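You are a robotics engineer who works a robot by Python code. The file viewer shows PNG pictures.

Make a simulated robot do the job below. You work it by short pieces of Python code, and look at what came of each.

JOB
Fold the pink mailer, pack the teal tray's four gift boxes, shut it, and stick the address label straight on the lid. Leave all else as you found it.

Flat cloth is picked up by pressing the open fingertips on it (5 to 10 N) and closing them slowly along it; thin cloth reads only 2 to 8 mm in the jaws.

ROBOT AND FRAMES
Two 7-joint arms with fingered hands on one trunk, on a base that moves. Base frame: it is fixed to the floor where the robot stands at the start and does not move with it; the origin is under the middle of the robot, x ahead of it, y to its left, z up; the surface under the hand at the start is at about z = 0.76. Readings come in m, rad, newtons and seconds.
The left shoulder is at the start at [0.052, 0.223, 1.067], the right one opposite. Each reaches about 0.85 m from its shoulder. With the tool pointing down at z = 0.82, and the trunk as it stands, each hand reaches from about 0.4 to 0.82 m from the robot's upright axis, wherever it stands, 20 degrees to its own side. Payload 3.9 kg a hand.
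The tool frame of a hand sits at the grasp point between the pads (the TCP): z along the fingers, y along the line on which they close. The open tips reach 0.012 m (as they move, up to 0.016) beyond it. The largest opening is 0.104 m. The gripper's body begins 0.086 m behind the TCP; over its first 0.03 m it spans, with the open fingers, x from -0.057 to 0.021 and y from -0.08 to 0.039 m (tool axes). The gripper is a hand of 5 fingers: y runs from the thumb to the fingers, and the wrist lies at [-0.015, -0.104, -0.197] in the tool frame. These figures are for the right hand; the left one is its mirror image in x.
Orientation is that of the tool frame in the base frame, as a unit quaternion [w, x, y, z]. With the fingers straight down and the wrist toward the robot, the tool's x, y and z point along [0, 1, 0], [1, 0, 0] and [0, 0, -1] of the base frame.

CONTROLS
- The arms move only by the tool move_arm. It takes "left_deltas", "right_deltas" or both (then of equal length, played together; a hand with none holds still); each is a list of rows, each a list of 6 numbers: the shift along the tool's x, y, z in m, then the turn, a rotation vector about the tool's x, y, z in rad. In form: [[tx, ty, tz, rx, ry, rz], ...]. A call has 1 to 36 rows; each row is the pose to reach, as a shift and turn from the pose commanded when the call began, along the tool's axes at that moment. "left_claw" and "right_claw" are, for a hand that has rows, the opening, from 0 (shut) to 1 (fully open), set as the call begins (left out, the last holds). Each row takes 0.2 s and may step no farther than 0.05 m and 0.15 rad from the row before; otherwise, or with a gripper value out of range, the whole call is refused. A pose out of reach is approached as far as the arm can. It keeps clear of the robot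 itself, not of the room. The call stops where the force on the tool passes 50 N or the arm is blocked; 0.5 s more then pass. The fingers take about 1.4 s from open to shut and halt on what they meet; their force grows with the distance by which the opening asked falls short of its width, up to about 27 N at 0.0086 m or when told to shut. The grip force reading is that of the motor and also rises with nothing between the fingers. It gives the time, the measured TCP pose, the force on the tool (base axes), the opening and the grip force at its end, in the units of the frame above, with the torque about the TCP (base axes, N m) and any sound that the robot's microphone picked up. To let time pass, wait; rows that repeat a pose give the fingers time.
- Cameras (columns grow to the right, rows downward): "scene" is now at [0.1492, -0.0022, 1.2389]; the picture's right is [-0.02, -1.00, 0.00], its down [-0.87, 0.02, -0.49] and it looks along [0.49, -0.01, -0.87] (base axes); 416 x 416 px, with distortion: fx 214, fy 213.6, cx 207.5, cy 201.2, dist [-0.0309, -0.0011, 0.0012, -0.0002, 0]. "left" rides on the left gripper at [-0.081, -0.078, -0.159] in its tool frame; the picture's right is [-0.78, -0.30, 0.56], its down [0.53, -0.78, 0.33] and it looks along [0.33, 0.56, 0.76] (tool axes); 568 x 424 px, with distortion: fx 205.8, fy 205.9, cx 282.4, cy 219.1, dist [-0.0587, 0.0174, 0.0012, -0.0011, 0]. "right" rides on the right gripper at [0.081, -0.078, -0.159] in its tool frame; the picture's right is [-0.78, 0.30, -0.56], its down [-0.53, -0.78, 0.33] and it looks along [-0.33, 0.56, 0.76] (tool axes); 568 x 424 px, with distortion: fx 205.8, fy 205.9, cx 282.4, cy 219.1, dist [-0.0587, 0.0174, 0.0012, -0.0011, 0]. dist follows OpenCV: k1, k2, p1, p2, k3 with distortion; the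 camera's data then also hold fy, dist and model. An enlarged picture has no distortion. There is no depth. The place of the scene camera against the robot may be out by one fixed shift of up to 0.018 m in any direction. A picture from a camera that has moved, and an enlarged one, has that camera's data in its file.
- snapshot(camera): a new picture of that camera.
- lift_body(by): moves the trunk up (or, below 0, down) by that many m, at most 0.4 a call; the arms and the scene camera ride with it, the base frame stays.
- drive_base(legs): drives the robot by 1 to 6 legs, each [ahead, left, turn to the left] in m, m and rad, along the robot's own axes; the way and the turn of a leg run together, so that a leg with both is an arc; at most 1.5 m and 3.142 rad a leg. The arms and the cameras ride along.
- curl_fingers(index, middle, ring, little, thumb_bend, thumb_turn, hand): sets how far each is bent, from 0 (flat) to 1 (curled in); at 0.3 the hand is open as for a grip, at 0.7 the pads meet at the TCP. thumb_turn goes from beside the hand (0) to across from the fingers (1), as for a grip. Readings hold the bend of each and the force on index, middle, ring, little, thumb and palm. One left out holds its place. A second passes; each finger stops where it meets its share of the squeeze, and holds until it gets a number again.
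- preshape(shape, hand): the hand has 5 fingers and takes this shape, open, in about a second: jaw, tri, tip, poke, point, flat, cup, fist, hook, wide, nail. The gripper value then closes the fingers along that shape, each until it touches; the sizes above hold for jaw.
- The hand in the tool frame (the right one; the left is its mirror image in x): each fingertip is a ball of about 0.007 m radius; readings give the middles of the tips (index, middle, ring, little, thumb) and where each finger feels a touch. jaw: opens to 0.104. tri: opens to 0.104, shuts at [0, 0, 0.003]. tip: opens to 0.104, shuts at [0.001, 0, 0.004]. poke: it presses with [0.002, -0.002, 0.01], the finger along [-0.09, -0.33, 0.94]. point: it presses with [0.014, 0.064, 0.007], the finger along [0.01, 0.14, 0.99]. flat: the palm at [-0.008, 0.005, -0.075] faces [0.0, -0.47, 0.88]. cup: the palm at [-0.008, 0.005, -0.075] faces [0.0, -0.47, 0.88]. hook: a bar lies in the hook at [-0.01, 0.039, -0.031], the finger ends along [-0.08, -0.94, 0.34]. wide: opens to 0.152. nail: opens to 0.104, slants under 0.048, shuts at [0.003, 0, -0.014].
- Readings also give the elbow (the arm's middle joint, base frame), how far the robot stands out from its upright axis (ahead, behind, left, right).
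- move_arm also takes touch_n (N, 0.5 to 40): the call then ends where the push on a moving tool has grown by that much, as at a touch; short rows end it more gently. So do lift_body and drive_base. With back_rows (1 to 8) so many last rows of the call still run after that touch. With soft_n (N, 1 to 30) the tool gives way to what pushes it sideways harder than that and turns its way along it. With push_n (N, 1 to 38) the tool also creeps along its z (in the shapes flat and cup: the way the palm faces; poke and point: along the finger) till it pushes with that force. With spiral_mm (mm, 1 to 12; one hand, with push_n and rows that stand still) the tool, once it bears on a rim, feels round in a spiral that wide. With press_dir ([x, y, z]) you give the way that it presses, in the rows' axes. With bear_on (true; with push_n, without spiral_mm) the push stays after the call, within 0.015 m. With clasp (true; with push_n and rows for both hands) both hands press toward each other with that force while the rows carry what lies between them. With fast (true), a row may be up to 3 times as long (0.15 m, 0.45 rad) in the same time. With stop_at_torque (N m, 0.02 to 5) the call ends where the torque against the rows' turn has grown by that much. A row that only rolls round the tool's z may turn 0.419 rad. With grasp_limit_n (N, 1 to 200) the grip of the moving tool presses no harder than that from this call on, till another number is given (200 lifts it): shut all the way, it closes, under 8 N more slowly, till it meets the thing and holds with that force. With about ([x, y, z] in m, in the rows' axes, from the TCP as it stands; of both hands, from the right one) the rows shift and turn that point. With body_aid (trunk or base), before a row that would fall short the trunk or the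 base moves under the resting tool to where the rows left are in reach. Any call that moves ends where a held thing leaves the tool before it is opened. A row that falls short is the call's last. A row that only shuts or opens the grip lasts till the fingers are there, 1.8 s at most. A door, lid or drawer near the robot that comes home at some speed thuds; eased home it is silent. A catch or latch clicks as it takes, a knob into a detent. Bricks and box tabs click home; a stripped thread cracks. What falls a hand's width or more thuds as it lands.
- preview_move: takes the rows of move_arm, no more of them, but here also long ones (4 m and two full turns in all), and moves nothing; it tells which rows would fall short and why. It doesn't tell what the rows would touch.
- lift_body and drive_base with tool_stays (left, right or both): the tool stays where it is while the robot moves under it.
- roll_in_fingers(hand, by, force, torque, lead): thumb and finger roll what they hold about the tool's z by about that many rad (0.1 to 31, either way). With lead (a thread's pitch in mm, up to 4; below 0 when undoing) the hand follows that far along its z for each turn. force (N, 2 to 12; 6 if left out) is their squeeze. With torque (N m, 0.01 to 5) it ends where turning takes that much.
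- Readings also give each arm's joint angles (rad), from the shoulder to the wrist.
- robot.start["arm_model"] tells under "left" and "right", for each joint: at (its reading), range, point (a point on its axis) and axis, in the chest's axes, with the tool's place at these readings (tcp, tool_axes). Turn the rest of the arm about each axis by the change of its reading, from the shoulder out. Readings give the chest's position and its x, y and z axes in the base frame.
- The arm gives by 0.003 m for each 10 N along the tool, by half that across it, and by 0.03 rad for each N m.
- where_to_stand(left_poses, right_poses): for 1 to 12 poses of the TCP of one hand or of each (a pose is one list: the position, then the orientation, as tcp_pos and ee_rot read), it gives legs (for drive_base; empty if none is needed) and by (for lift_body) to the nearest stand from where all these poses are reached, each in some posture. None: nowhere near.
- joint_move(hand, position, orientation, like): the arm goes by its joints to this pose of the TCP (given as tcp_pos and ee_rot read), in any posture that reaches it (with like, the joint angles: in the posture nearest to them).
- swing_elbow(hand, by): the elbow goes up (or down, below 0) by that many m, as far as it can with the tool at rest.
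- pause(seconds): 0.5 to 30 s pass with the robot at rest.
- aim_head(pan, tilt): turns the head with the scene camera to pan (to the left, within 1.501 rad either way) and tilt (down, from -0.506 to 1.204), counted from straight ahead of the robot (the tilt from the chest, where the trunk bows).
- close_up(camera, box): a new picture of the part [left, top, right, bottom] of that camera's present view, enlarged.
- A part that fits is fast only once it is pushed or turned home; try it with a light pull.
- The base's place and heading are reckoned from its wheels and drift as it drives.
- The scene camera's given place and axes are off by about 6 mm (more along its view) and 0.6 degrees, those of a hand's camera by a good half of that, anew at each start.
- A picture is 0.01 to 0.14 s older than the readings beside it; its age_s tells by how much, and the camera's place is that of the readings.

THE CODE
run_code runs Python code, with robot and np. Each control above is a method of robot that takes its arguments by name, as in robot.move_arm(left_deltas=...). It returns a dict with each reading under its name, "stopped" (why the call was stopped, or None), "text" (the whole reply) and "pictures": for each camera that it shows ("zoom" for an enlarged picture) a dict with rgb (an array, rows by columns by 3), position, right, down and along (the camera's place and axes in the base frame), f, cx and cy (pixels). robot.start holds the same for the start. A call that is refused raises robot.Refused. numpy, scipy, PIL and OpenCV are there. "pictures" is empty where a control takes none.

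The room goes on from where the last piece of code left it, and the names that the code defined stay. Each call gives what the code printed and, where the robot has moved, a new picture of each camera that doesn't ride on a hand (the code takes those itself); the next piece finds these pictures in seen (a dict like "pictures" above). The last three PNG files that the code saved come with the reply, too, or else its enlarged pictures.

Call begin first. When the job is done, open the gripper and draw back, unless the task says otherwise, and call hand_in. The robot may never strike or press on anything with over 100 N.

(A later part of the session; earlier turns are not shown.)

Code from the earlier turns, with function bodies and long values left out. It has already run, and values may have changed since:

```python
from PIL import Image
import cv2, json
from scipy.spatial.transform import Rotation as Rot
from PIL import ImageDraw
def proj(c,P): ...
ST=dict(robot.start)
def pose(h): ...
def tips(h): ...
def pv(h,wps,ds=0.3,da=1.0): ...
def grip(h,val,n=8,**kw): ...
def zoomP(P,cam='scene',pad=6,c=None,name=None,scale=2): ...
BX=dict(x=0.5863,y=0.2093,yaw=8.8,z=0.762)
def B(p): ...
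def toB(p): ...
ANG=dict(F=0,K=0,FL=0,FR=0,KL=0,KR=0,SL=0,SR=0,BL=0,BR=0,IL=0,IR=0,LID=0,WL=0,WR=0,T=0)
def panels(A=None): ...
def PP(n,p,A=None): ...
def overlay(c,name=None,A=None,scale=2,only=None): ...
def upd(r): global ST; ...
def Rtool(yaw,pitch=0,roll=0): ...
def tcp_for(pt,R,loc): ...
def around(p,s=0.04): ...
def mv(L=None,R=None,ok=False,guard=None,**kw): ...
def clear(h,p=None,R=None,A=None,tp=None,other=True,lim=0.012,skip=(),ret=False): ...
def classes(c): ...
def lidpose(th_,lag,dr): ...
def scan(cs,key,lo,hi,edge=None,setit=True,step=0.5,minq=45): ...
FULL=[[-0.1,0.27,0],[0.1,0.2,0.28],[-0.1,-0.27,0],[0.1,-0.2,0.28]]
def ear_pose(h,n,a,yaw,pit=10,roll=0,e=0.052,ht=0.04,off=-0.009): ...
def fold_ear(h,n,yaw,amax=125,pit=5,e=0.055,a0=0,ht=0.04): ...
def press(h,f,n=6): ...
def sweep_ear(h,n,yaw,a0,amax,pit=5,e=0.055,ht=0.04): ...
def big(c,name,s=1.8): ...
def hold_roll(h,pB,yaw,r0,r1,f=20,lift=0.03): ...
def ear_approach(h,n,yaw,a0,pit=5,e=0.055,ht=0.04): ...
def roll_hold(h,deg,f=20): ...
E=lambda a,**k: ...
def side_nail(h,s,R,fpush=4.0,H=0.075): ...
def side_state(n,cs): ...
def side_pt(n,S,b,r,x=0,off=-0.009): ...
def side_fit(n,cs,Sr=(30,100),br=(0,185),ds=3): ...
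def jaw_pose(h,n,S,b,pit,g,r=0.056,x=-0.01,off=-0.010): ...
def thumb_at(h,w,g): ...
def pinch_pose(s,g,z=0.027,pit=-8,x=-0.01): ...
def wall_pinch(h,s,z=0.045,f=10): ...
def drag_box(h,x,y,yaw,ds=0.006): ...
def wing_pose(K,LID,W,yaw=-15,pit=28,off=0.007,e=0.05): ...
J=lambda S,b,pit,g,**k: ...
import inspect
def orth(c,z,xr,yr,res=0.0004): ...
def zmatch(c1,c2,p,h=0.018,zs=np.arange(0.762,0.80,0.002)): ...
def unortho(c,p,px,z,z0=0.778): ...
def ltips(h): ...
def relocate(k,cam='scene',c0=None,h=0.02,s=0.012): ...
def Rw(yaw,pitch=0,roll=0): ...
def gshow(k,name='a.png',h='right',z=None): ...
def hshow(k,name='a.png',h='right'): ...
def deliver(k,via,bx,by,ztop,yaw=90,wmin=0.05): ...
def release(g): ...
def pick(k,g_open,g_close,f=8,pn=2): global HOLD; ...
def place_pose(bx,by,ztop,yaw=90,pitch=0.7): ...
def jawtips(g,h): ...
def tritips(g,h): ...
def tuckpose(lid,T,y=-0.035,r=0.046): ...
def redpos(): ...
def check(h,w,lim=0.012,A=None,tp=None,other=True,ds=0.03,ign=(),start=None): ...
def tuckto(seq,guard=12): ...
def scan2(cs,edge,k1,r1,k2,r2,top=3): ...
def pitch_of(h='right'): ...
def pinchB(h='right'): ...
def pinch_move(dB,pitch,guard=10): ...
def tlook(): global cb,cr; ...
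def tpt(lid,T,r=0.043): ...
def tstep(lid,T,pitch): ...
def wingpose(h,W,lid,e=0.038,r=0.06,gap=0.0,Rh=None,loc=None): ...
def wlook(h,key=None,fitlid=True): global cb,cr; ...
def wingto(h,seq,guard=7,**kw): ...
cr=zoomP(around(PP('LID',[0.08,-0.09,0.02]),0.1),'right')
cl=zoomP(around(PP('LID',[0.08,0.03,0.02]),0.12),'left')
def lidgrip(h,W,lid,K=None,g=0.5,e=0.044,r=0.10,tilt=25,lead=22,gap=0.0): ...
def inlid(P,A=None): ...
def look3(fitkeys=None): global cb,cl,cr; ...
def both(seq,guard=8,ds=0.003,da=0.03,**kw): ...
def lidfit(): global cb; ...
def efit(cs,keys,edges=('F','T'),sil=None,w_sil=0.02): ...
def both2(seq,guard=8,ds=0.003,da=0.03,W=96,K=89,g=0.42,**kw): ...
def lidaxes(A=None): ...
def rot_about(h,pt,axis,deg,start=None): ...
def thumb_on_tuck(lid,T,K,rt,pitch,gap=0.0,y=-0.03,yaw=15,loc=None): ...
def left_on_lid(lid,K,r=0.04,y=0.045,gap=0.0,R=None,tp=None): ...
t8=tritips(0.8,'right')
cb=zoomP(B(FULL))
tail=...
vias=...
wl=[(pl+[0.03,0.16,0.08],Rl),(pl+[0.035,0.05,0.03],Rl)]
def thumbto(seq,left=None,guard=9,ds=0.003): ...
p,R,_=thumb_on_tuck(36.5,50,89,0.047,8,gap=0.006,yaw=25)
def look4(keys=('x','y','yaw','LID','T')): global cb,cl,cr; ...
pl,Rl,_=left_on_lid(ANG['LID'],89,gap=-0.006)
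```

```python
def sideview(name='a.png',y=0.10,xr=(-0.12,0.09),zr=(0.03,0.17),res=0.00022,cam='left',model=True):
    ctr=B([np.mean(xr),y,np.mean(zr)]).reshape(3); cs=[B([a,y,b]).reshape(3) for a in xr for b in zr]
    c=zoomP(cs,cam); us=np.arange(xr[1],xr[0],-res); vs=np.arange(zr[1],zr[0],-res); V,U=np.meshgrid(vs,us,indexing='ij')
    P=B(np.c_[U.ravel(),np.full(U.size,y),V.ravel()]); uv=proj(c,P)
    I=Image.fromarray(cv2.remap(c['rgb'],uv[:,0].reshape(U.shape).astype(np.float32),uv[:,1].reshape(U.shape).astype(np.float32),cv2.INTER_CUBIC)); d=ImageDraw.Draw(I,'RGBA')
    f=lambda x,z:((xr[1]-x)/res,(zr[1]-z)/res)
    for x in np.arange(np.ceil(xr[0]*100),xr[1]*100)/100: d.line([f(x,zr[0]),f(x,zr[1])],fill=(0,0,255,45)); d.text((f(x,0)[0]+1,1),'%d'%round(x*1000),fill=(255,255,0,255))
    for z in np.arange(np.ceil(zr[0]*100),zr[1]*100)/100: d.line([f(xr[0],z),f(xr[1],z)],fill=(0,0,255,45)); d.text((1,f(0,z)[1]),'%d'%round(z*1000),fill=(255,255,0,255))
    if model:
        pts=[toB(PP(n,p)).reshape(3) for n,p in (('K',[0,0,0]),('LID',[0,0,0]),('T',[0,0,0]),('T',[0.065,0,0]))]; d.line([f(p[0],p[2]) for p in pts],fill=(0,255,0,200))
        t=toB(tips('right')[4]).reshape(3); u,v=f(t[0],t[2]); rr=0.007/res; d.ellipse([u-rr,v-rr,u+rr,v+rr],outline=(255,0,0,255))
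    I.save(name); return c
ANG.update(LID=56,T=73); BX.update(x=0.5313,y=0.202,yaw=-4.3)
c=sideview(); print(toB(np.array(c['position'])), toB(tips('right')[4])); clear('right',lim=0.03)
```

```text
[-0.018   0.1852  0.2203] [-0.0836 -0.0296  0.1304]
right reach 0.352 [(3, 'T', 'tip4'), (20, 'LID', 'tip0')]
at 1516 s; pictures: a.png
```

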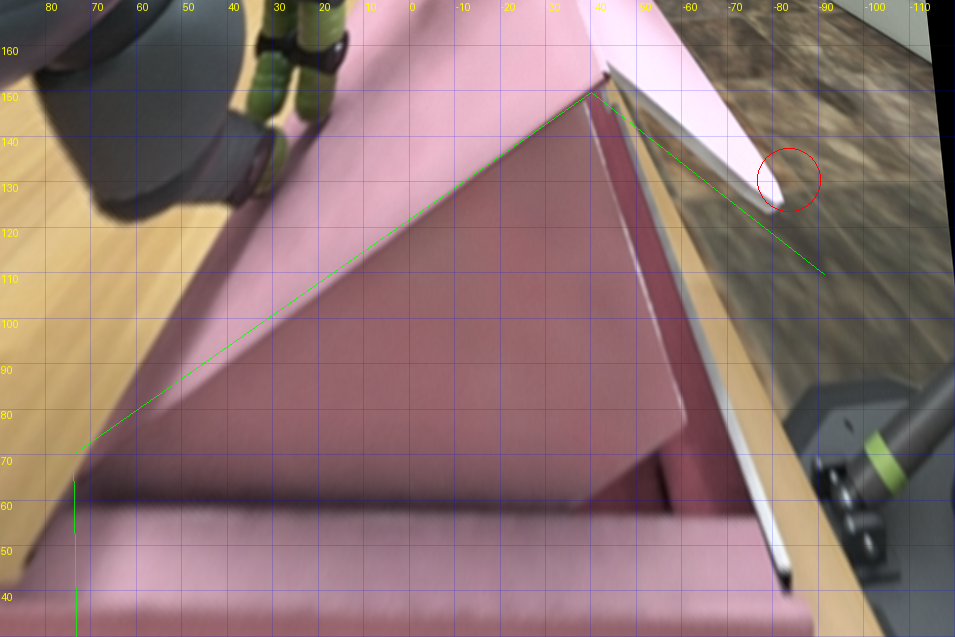

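```python
src=inspect.getsource(panels).replace('(.139,-.105),(.139,.105)','(.1425,-.105),(.1425,.105)').replace('child(TL,(.139,0,0)','child(TL,(.1425,0,0)').replace('(0,.132)]','(0,.135)]')
exec(src,globals())
ANG.update(LID=55.7,T=76,K=89)
def thumbxz(pts,left=None,guard=9,ds=0.002,y=-0.03):
    loc=np.array(ST['right_fingertips'][4]); w=[]
    for x,z,pt in pts:
        R=Rtool(25,pt); w.append((tcp_for(B([x,y,z]).reshape(3),R,loc),R))
    r=mv(R=w,L=left,ds=ds,da=0.025,hold=3,guard=guard); print('R',ST['right_mean force'],'L',ST.get('left_mean force'),'thumb',np.round(toB(tips('right')[4]),4))
def left_arc(deg):
    hp=PP('LID',[0,0,0]); ey=lidaxes()[1]; t0=tips('left')[0]; p,R=pose('left')
    return [(p+hp+Rot.from_rotvec(-ey*np.radians(deg*f)).as_matrix()@(t0-hp)-t0,R) for f in (0.5,1)]
thumbxz([(-0.078,0.122,19)],left=left_arc(1))
thumbxz([(-0.072,0.116,22)],left=left_arc(1))
ANG.update(LID=57.5,T=96)
c=sideview(); cb=zoomP(B(FULL)); overlay(cb,'b.png'); cr=zoomP(around(B([-0.05,0.02,0.09]).reshape(3),0.09),'right'); overlay(cr,'c.png',scale=1.6)
```

```text
left [0.5895 0.2523 0.8636] F [-0.4, 0.4, 0.3] w 0.0017 ff [0.0, 0.0, 0.0, 0.0, 0.6, 0.0]
  right [0.4948 0.1939 0.9035] F [-2.0, 0.5, 1.4] w 0.0833 ff [0.1, 0.0, 0.0, 0.0, 2.0, 0.0]
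R [-1.7, 0.03, 1.81] L [0.51, -0.37, 0.74] thumb [-0.0782 -0.0302  0.1223]
  left [0.5892 0.2531 0.8634] F [2.1, -0.2, 2.5] w 0.0013 ff [0.1, 0.1, 0.0, 0.1, 2.9, 0.0]
  right [0.5002 0.1921 0.9001] F [-3.3, -1.0, 2.5] w 0.083 ff [0.0, 0.1, 0.0, 0.0, 3.4, 0.0]
R [-3.06, -0.92, 1.39] L [1.54, 0.05, 2.19] thumb [-0.0723 -0.0314  0.116 ]
at 1519 s; pictures: scene, a.png, b.png, c.png
```

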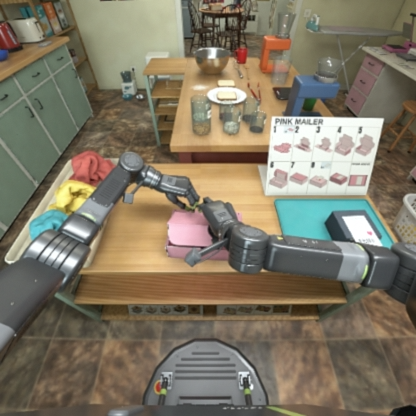

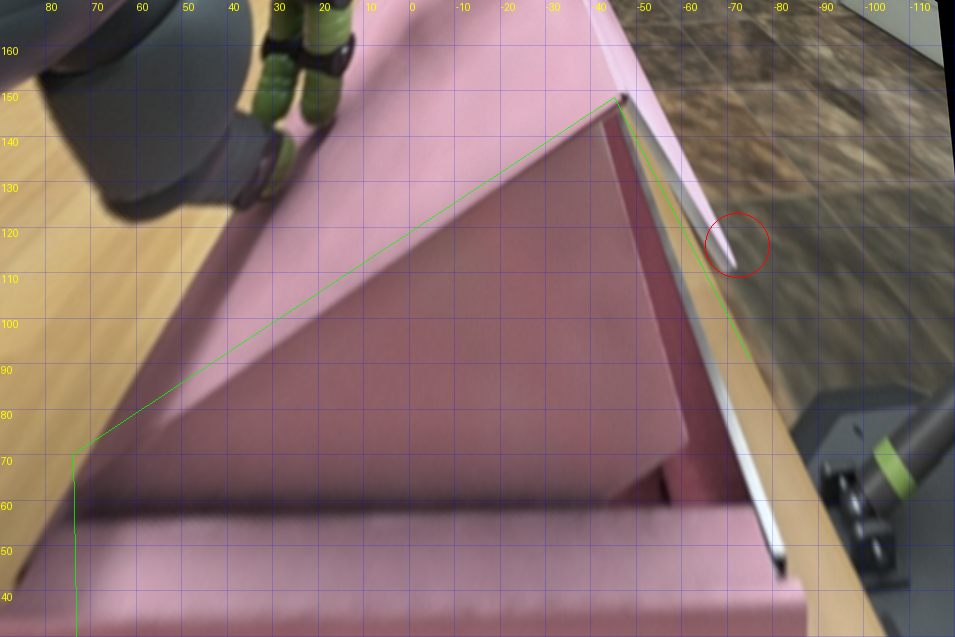

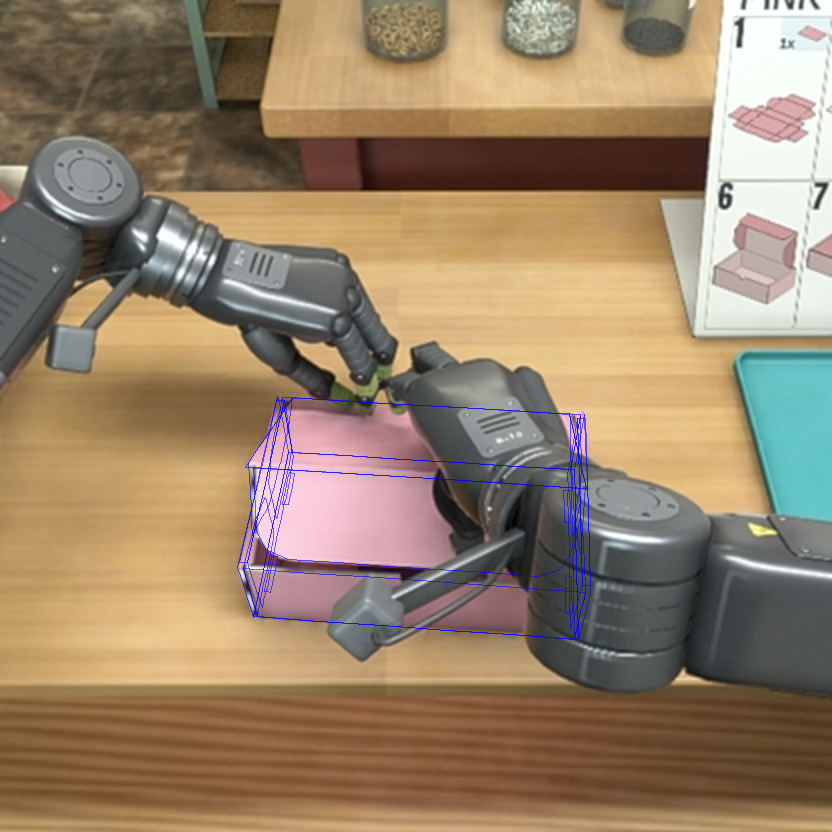

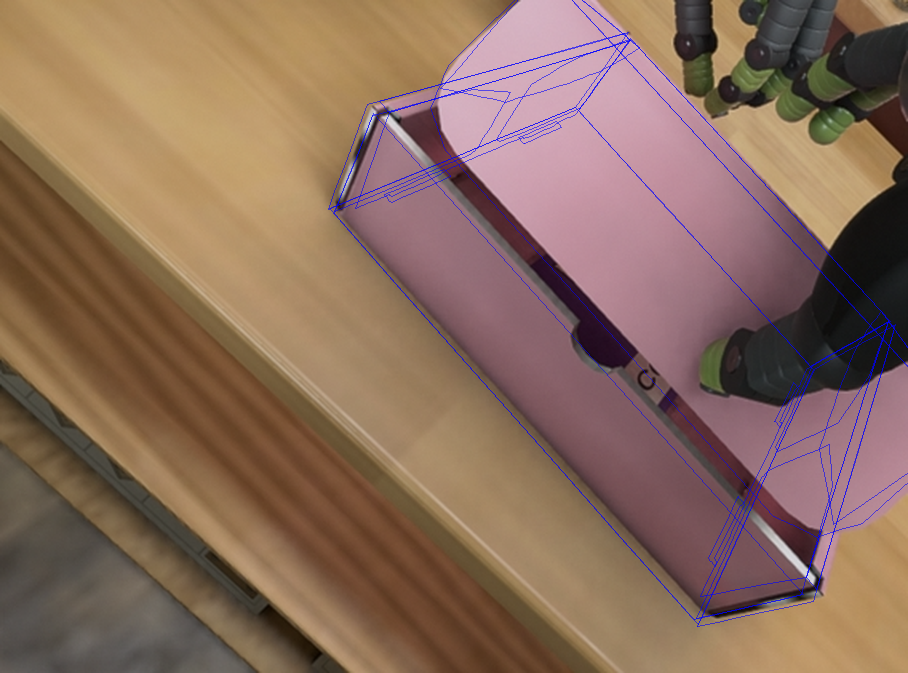

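```python
BX['x']+=0.0025
thumbxz([(-0.069,0.110,24)],left=left_arc(1.5))
thumbxz([(-0.0665,0.104,25)],left=left_arc(2.0))
ANG.update(LID=61,T=103)
def look5():
    global cb,cr
    c=sideview(zr=(0.03,0.16),xr=(-0.11,0.09)); cb=zoomP(B(FULL)); overlay(cb,'b.png'); cr=zoomP(around(B([-0.05,0.02,0.09]).reshape(3),0.09),'right'); overlay(cr,'c.png',scale=1.6)
look5()
```

```text
left [0.5887 0.2529 0.8634] F [2.6, 0.4, 3.6] w 0.0019 ff [0.0, 0.0, 0.0, 0.1, 4.2, 0.1]
  right [0.5048 0.1935 0.895 ] F [-4.0, -2.4, 1.1] w 0.0807 ff [0.0, 0.0, 0.0, 0.0, 3.5, 0.0]
R [-3.48, -2.18, 1.38] L [2.3, 0.45, 2.89] thumb [-0.0682 -0.0289  0.1105]
  left [0.5891 0.252  0.8623] F [2.5, 0.1, 4.4] w 0.0034 ff [0.0, 0.0, 0.0, 0.0, 4.4, 0.0]
  right [0.5058 0.1912 0.8897] F [-3.3, -1.8, 0.4] w 0.08 ff [0.0, 0.0, 0.0, 0.0, 3.0, 0.0]
R [-3.26, -1.17, 0.85] L [2.69, 0.78, 4.01] thumb [-0.0669 -0.0303  0.1039]
at 1522 s; pictures: scene, a.png, b.png, c.png
```

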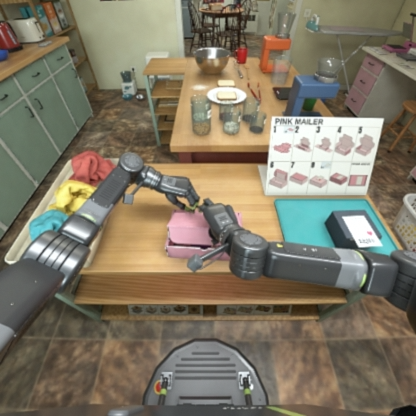

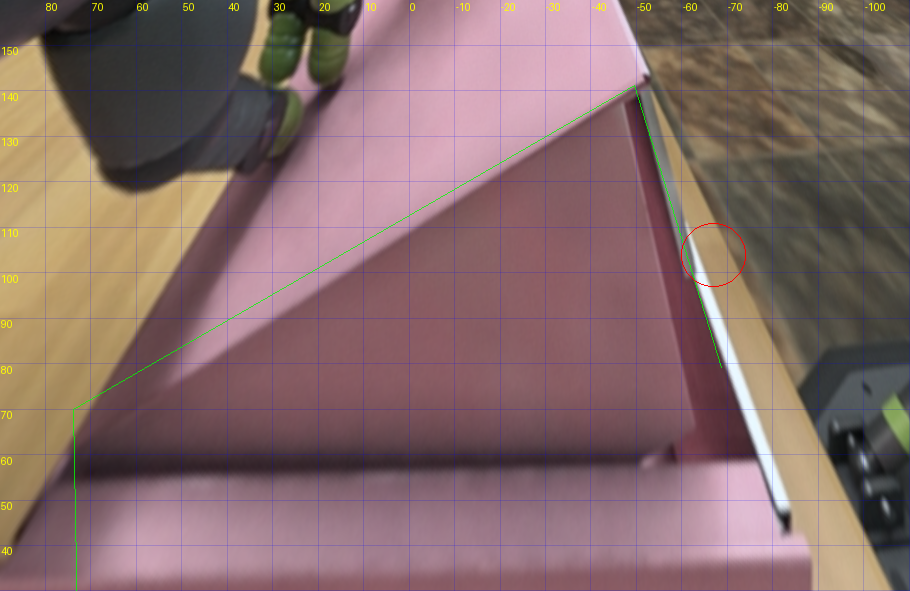

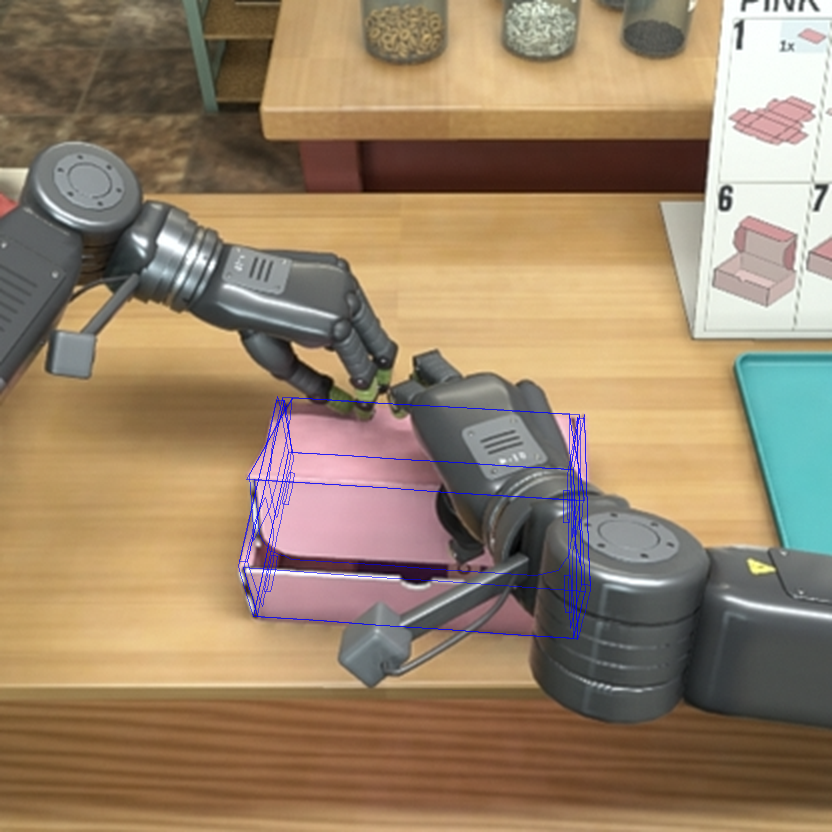

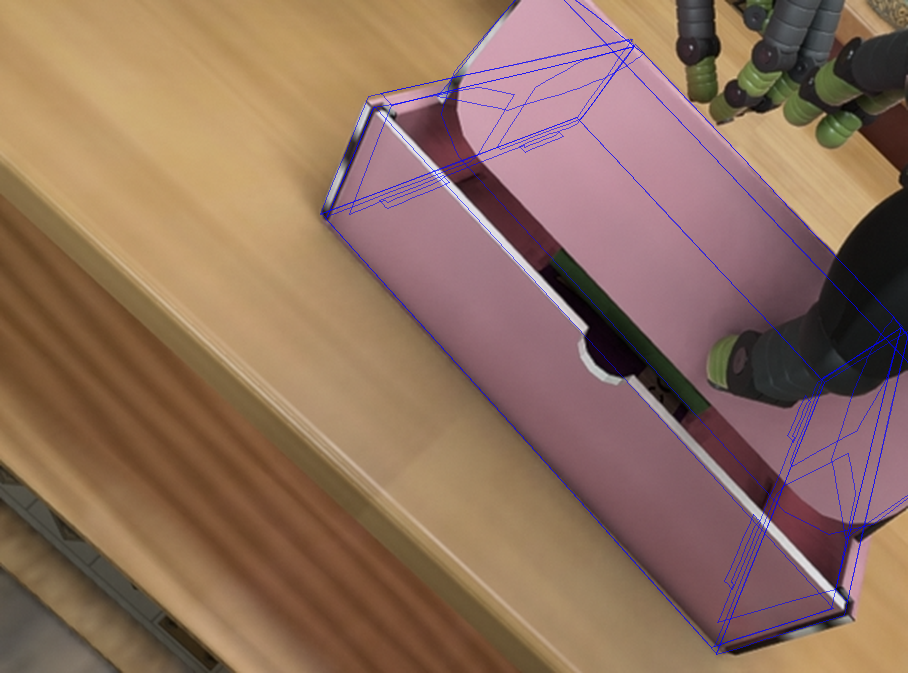

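```python
thumbxz([(-0.069,0.094,26)],left=left_arc(4))
thumbxz([(-0.0725,0.083,27)],left=left_arc(4.5))
ANG.update(LID=69.5,T=102)
look5(); clear('right',lim=0.02)
```

```text
left [0.5882 0.2514 0.8609] F [4.6, 0.4, 4.7] w 0.0034 ff [0.0, 0.0, 0.0, 0.1, 6.1, 0.1]
  right [0.5045 0.1928 0.8821] F [-3.3, -0.3, 0.3] w 0.0832 ff [0.1, 0.1, 0.0, 0.0, 2.6, 0.0]
R [-2.54, -0.61, 0.9] L [3.84, 0.81, 5.98] thumb [-0.0679 -0.0299  0.0959]
  left [0.5863 0.2521 0.8591] F [3.8, 0.1, 6.6] w 0.003 ff [0.0, 0.1, 0.0, 0.0, 7.2, 0.1]
  right [0.4997 0.1922 0.8689] F [-1.3, -0.9, 0.6] w 0.0815 ff [0.0, 0.0, 0.0, 0.1, 2.1, 0.1]
R [-2.07, -0.19, 0.09] L [4.05, 0.43, 6.26] thumb [-0.0716 -0.0297  0.0816]
right reach 0.372 [(-3, 'T', 'tip4'), (5, 'F', 'tip4'), (17, 'LID', 'tip0')]
at 1527 s; pictures: scene, a.png, b.png, c.png
```

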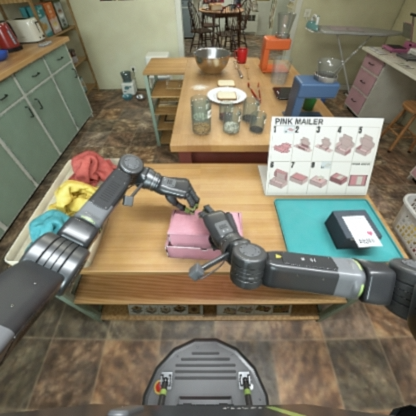

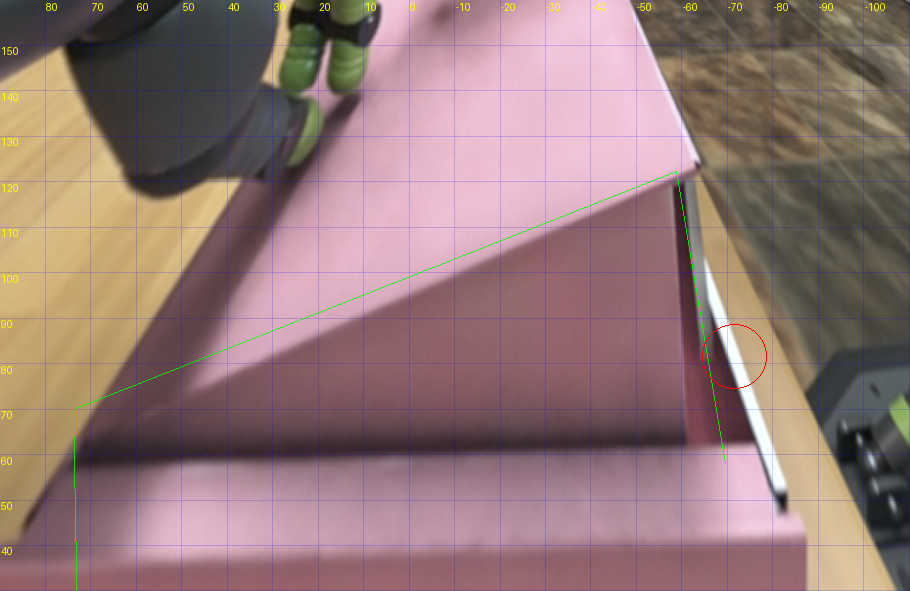

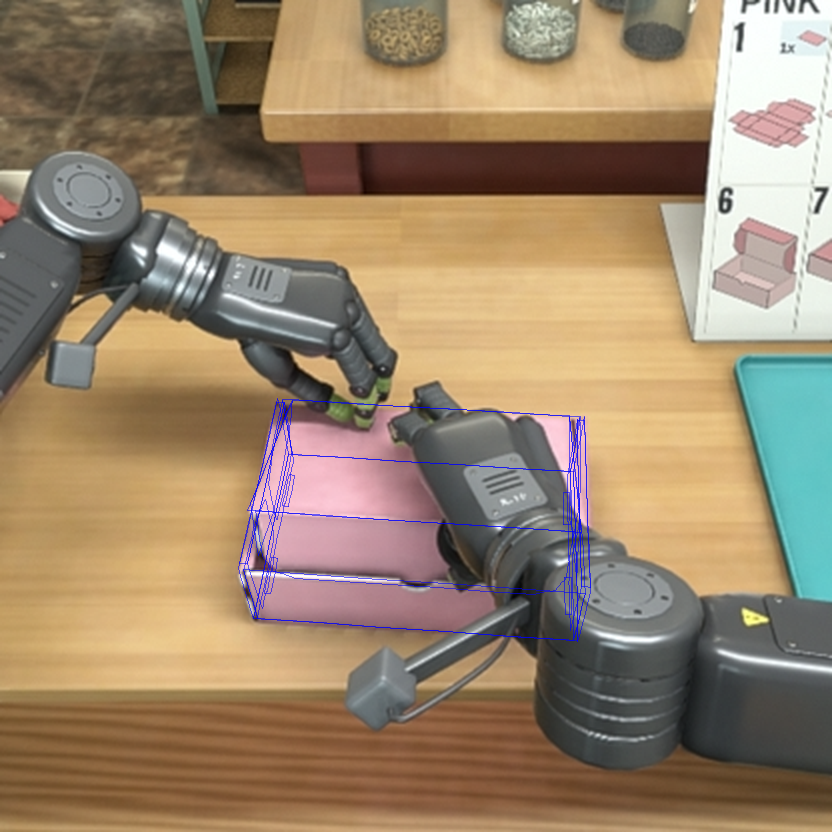

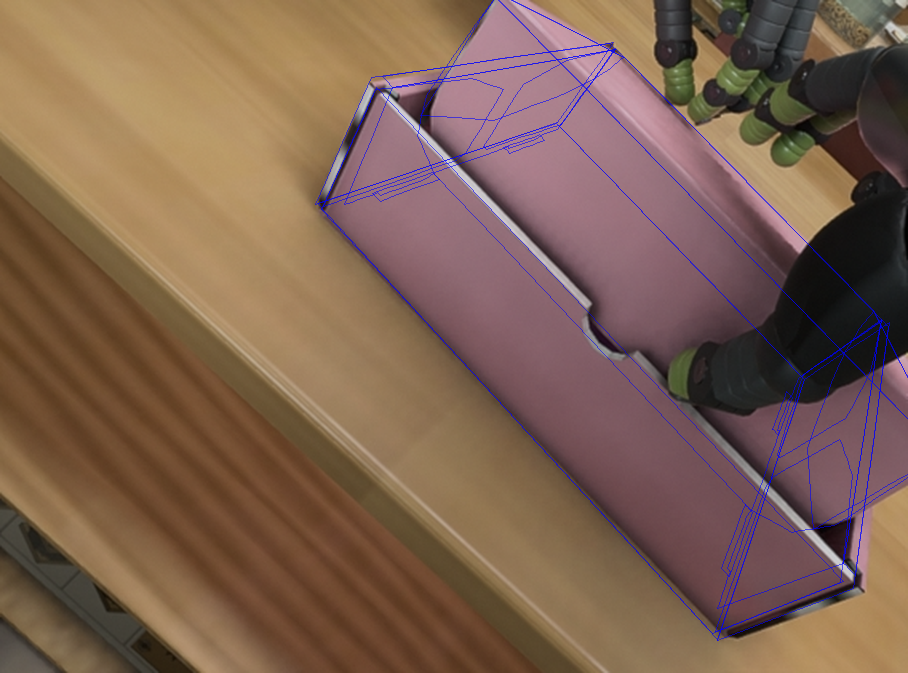

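```python
p,R=pose('left')
thumbxz([(-0.078,0.0825,27),(-0.092,0.086,27)],left=[(p+[0,0,-0.001],R),(p+[0.001,0,-0.002],R)])
ANG.update(LID=71,T=97)
look5(); print(np.round([toB(t) for t in tips('right')],4).tolist(), np.round(inlid(tips('right')[[0,1,4]]),4).tolist())
```

```text
left [0.5864 0.2528 0.8581] F [1.3, 2.1, 9.8] w 0.0038 ff [0.0, 0.0, 0.0, 0.0, 9.2, 0.0]
  right [0.4784 0.1947 0.873 ] F [0.4, 0.1, -0.4] w 0.0839 ff [0.1, 0.0, 0.0, 0.1, 0.1, 0.0]
R [-0.08, -0.41, 0.08] L [1.06, 1.93, 9.46] thumb [-0.0936 -0.0299  0.0854]
[[-0.0174, 0.0166, 0.1299], [-0.0103, -0.0004, 0.1295], [-0.0737, -0.0471, 0.1566], [-0.0712, -0.0595, 0.1614], [-0.0936, -0.0299, 0.0854]] [[0.1061, 0.0166, -0.0251], [0.0994, -0.0004, -0.0272], [0.1625, -0.0299, 0.0427]]
at 1530 s; pictures: scene, a.png, b.png, c.png
```

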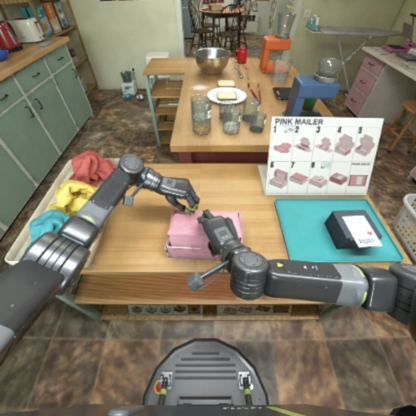

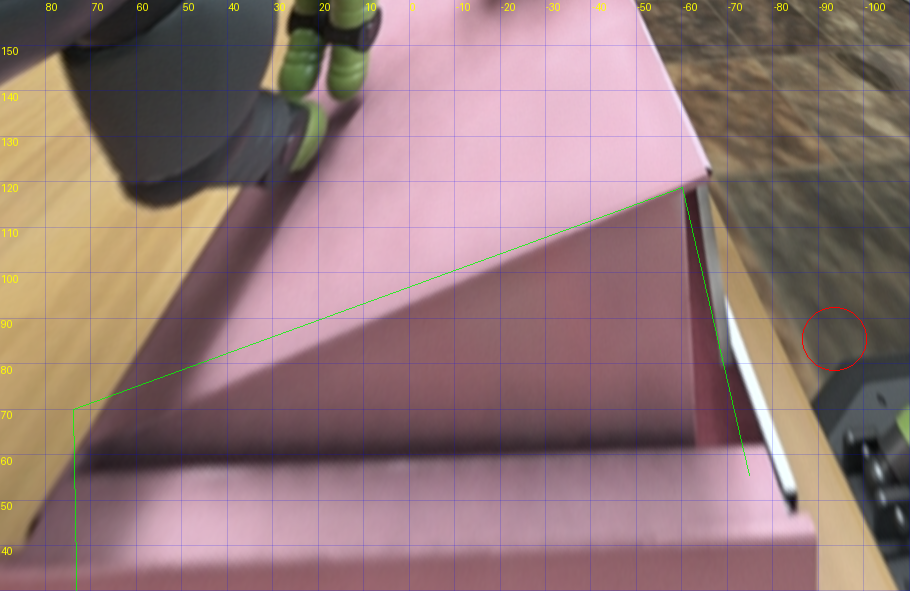

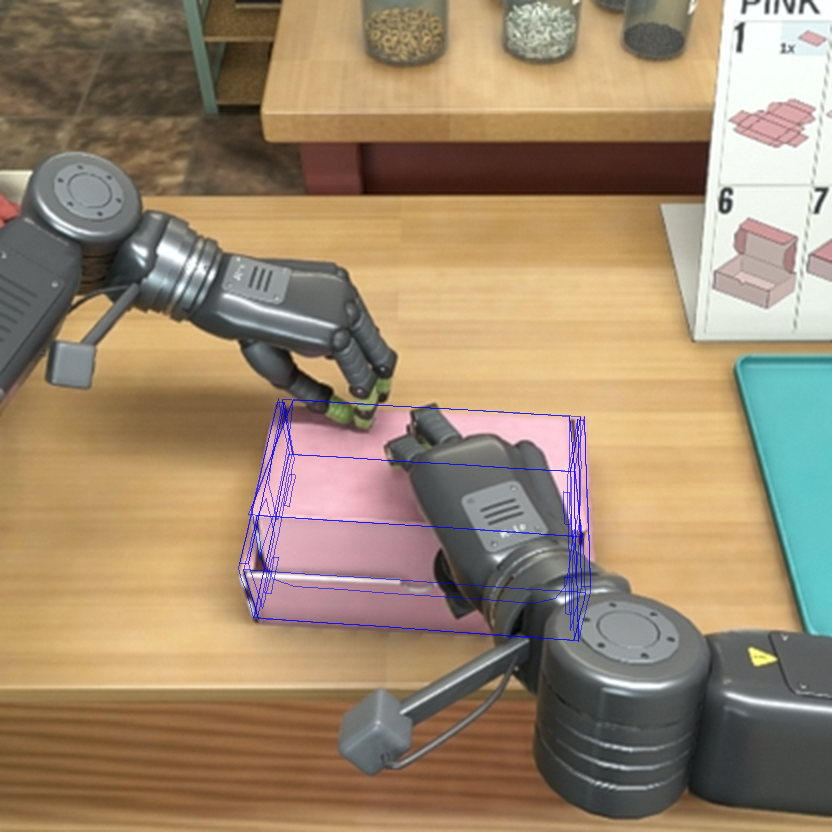

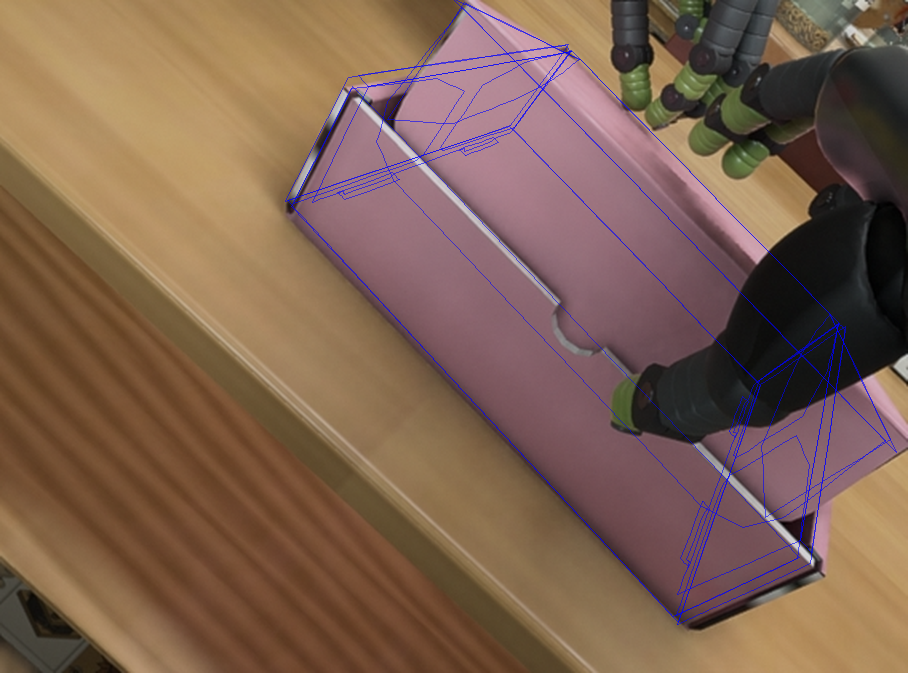

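```python
def rightidx(pts,guard=10,ds=0.003,y=0.008,ok=False):
    loc=np.array(ST['right_fingertips'][0]); w=[]
    for x,z,pt in pts:
        R=Rtool(25,pt); w.append((tcp_for(B([x,y,z]).reshape(3),R,loc),R))
    r=mv(R=w,ds=ds,da=0.025,hold=3,guard=guard,ok=ok); print('R',ST['right_mean force'],'L',ST.get('left_mean force'),'idx',np.round(toB(tips('right')[0]),4))
rightidx([(-0.034,0.128,22)])
rightidx([(-0.037,0.11,20)])
rightidx([(-0.039,0.097,18)])
rightidx([(-0.040,0.087,16)])
ANG.update(LID=88,T=89)
look5()
```

```text
right [0.4605 0.1865 0.8735] F [0.4, 0.4, 0.3] w 0.0839 ff [0.0, 0.1, 0.0, 0.0, 0.0, 0.1]
R [0.05, -0.12, 0.7] L [-0.18, 1.37, 10.16] idx [-0.0335  0.0079  0.1263]
  right [0.4567 0.1863 0.8604] F [0.0, 0.6, 1.6] w 0.0847 ff [1.0, 0.0, 0.1, 0.0, 0.1, 0.0]
R [-0.02, 0.34, 1.06] L [0.17, 0.42, 7.27] idx [-0.0377  0.0063  0.1104]
  right [0.4546 0.1881 0.849 ] F [-0.5, -0.5, 0.5] w 0.0841 ff [1.5, 0.0, 0.0, 0.0, 0.1, 0.0]
R [-0.08, -0.54, 1.72] L [0.34, -0.25, 2.66] idx [-0.0395  0.0079  0.0977]
  right [0.4538 0.1887 0.8403] F [-0.6, -1.1, 3.2] w 0.0844 ff [0.1, 2.9, 0.1, 0.0, 0.0, 0.0]
R [-0.63, -0.3, 3.17] L [0.21, -0.36, 0.46] idx [-0.0384  0.009   0.0886]
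at 1539 s; pictures: scene, a.png, b.png, c.png
```

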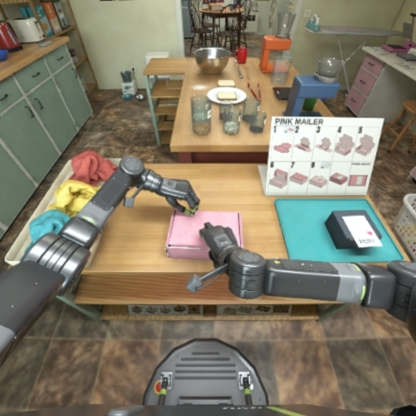

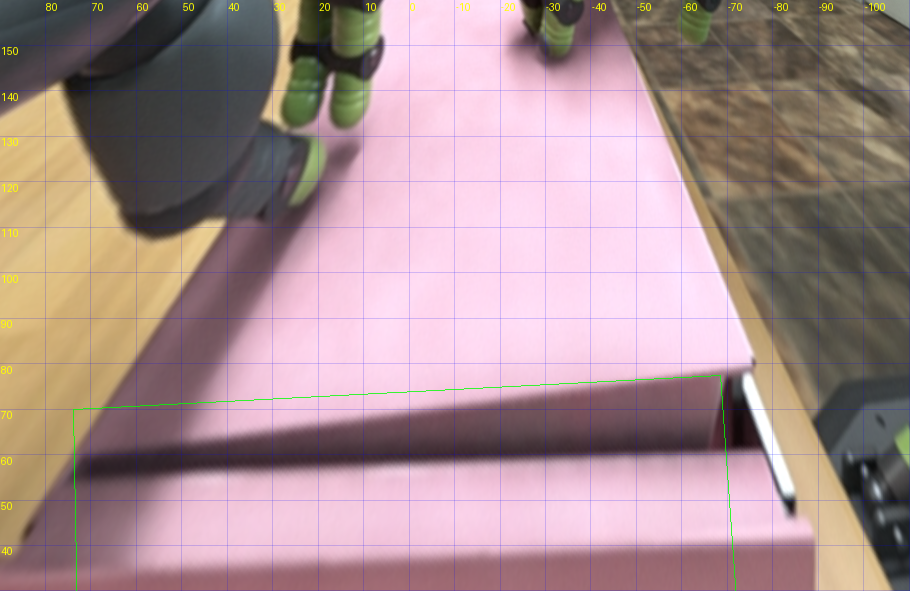

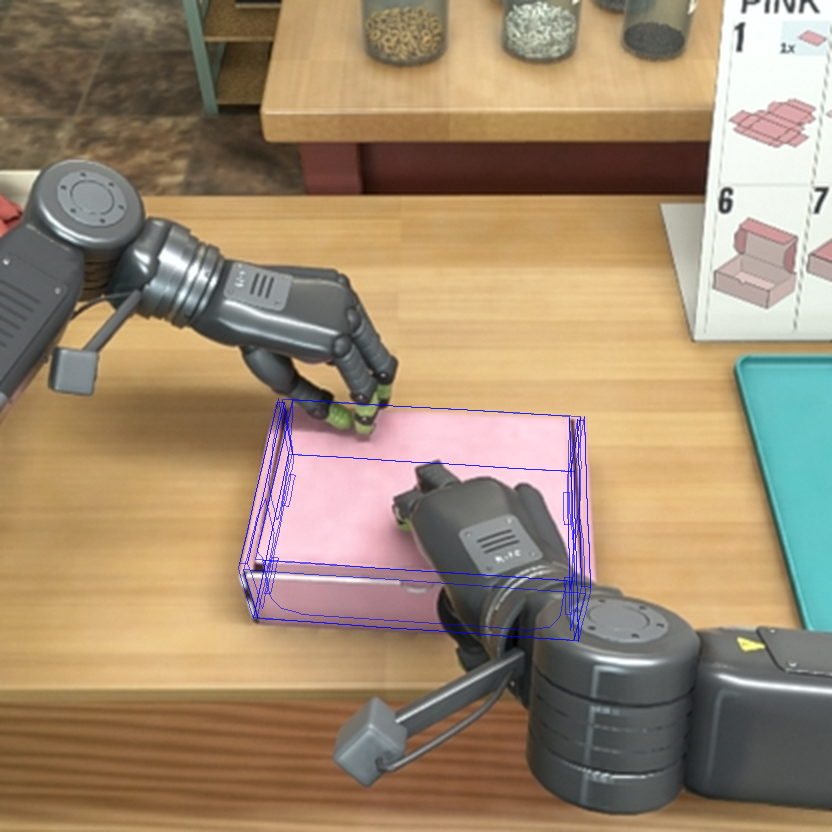

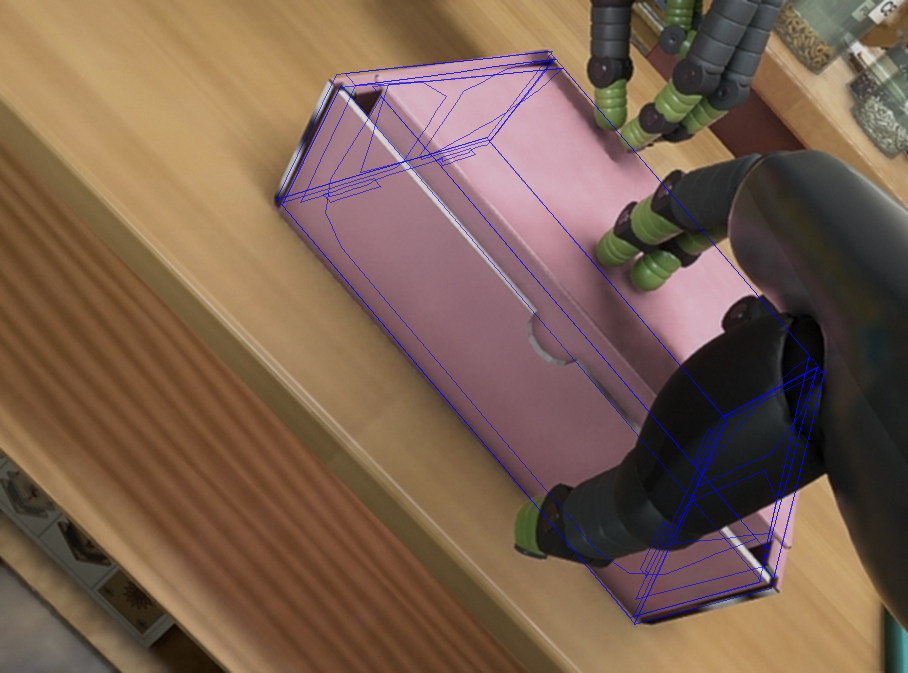

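```python
p,R=pose('left'); mv(L=[(p+[0,0.005,0.012],R),(p+[-0.03,0.07,0.015],R)],ds=0.006)
rightidx([(-0.040,0.083,16)],ds=0.002)
rightidx([(-0.040,0.079,16)],ds=0.002,guard=7,ok=True)
ANG.update(LID=91,T=89)
look5()
```

```text
left [0.5553 0.3232 0.8681] F [0.9, -0.4, 0.3] w 0.0014 ff [0.0, 0.0, 0.1, 0.1, 0.0, 0.0]
  right [0.4535 0.1874 0.8375] F [-0.9, 0.5, 4.1] w 0.0857 ff [0.2, 3.0, 0.0, 0.0, 0.1, 0.1]
R [0.35, 0.63, 3.25] L [-0.11, -0.17, 0.03] idx [-0.0395  0.0079  0.0855]
  right [0.4522 0.1882 0.8304] F [-0.1, 0.0, 2.4] w 0.0852 ff [0.1, 2.4, 0.0, 0.0, 0.1, 0.0]
R [0.67, 0.64, 2.75] L [-0.1, 0.17, -0.07] idx [-0.0409  0.0087  0.0781]
at 1545 s; pictures: scene, a.png, b.png, c.png
```

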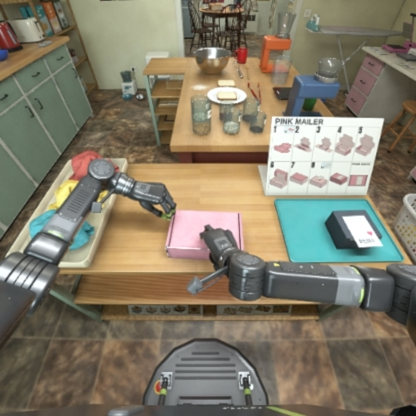

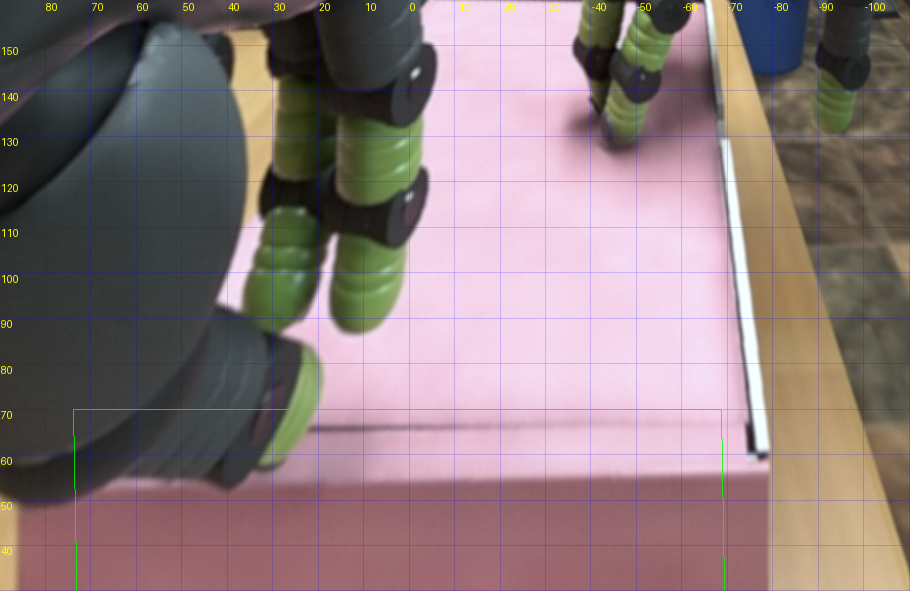

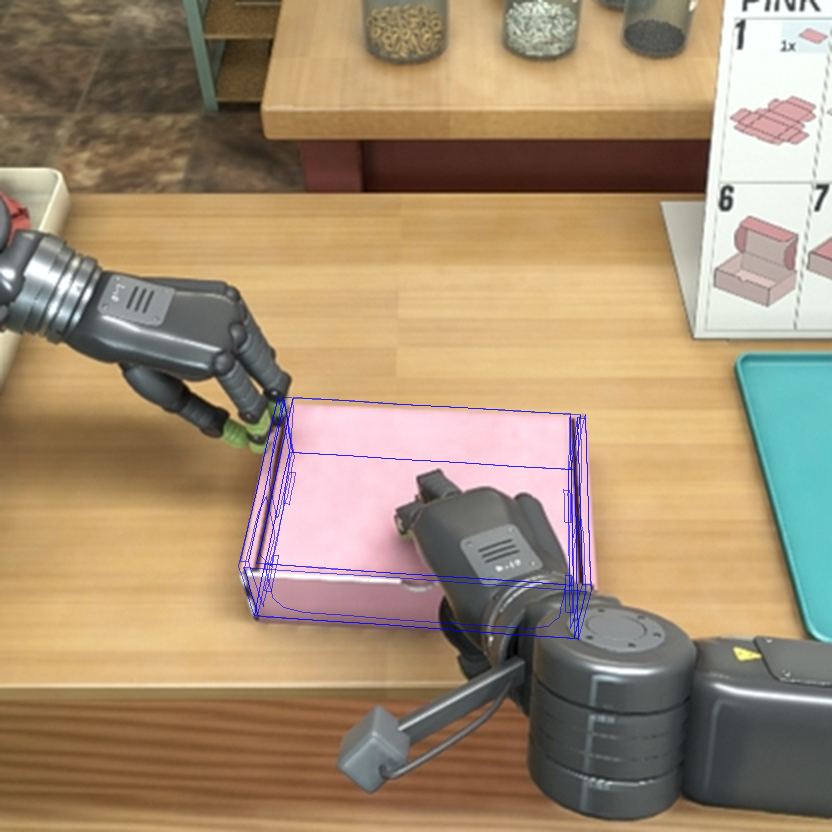

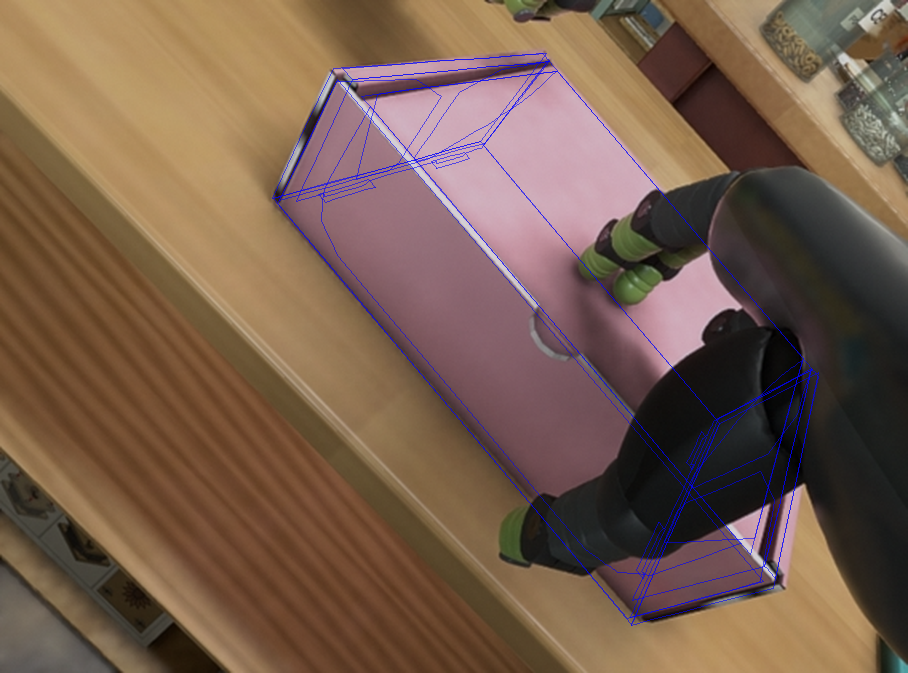

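```python
rightidx([(-0.040,0.073,16)],ds=0.001,guard=4,ok=True)
r=upd(robot.pause(seconds=4)); print(ST['right_mean force'],toB(tips('right')[0]))
p,R=pose('right'); mv(R=[(p+[0,0,0.02],R)],ds=0.003)
mv(R=[(p+[-0.01,-0.02,0.05],R)],ds=0.01)
p,R=pose('left'); mv(L=[(p+[-0.04,0.06,0.0],R)],ds=0.01)
upd(robot.pause(seconds=2))
cl=zoomP(around(B([0,0.06,0.06]).reshape(3),0.085),'left',name='a.png'); cr=zoomP(around(B([-0.02,0.0,0.06]).reshape(3),0.11),'right',name='c.png'); cb=zoomP(around(B([0,0.0,0.05]).reshape(3),0.12),name='b.png')
```

```text
stopped in row 5 (right hand): the force on the tool changed by as much as was asked; the commanded pose now lies on the row's line, as far along as the tool got
  right [0.4518 0.1883 0.8301] F [0.5, -0.2, 2.8] w 0.0861 ff [0.0, 3.3, 0.0, 0.0, 0.0, 0.1]
R [0.67, 0.64, 2.75] L [-0.1, 0.17, -0.07] idx [-0.0412  0.0086  0.0778]
[0.22, -0.57, 2.18] [-0.0395  0.0085  0.077 ]
  right [0.4529 0.1878 0.8478] F [0.3, -0.8, 0.2] w 0.0861 ff [0.1, 0.0, 0.0, 0.0, 0.0, 0.1]
  right [0.4428 0.1672 0.8803] F [0.7, -0.5, -0.5] w 0.0861 ff [0.0, 0.0, 0.1, 0.0, 0.1, 0.0]
  left [0.5154 0.3834 0.8669] F [-0.2, 0.0, 0.1] w 0.0014 ff [0.1, 0.0, 0.0, 0.0, 0.1, 0.0]
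at 1558 s; pictures: scene, a.png, c.png, b.png
```

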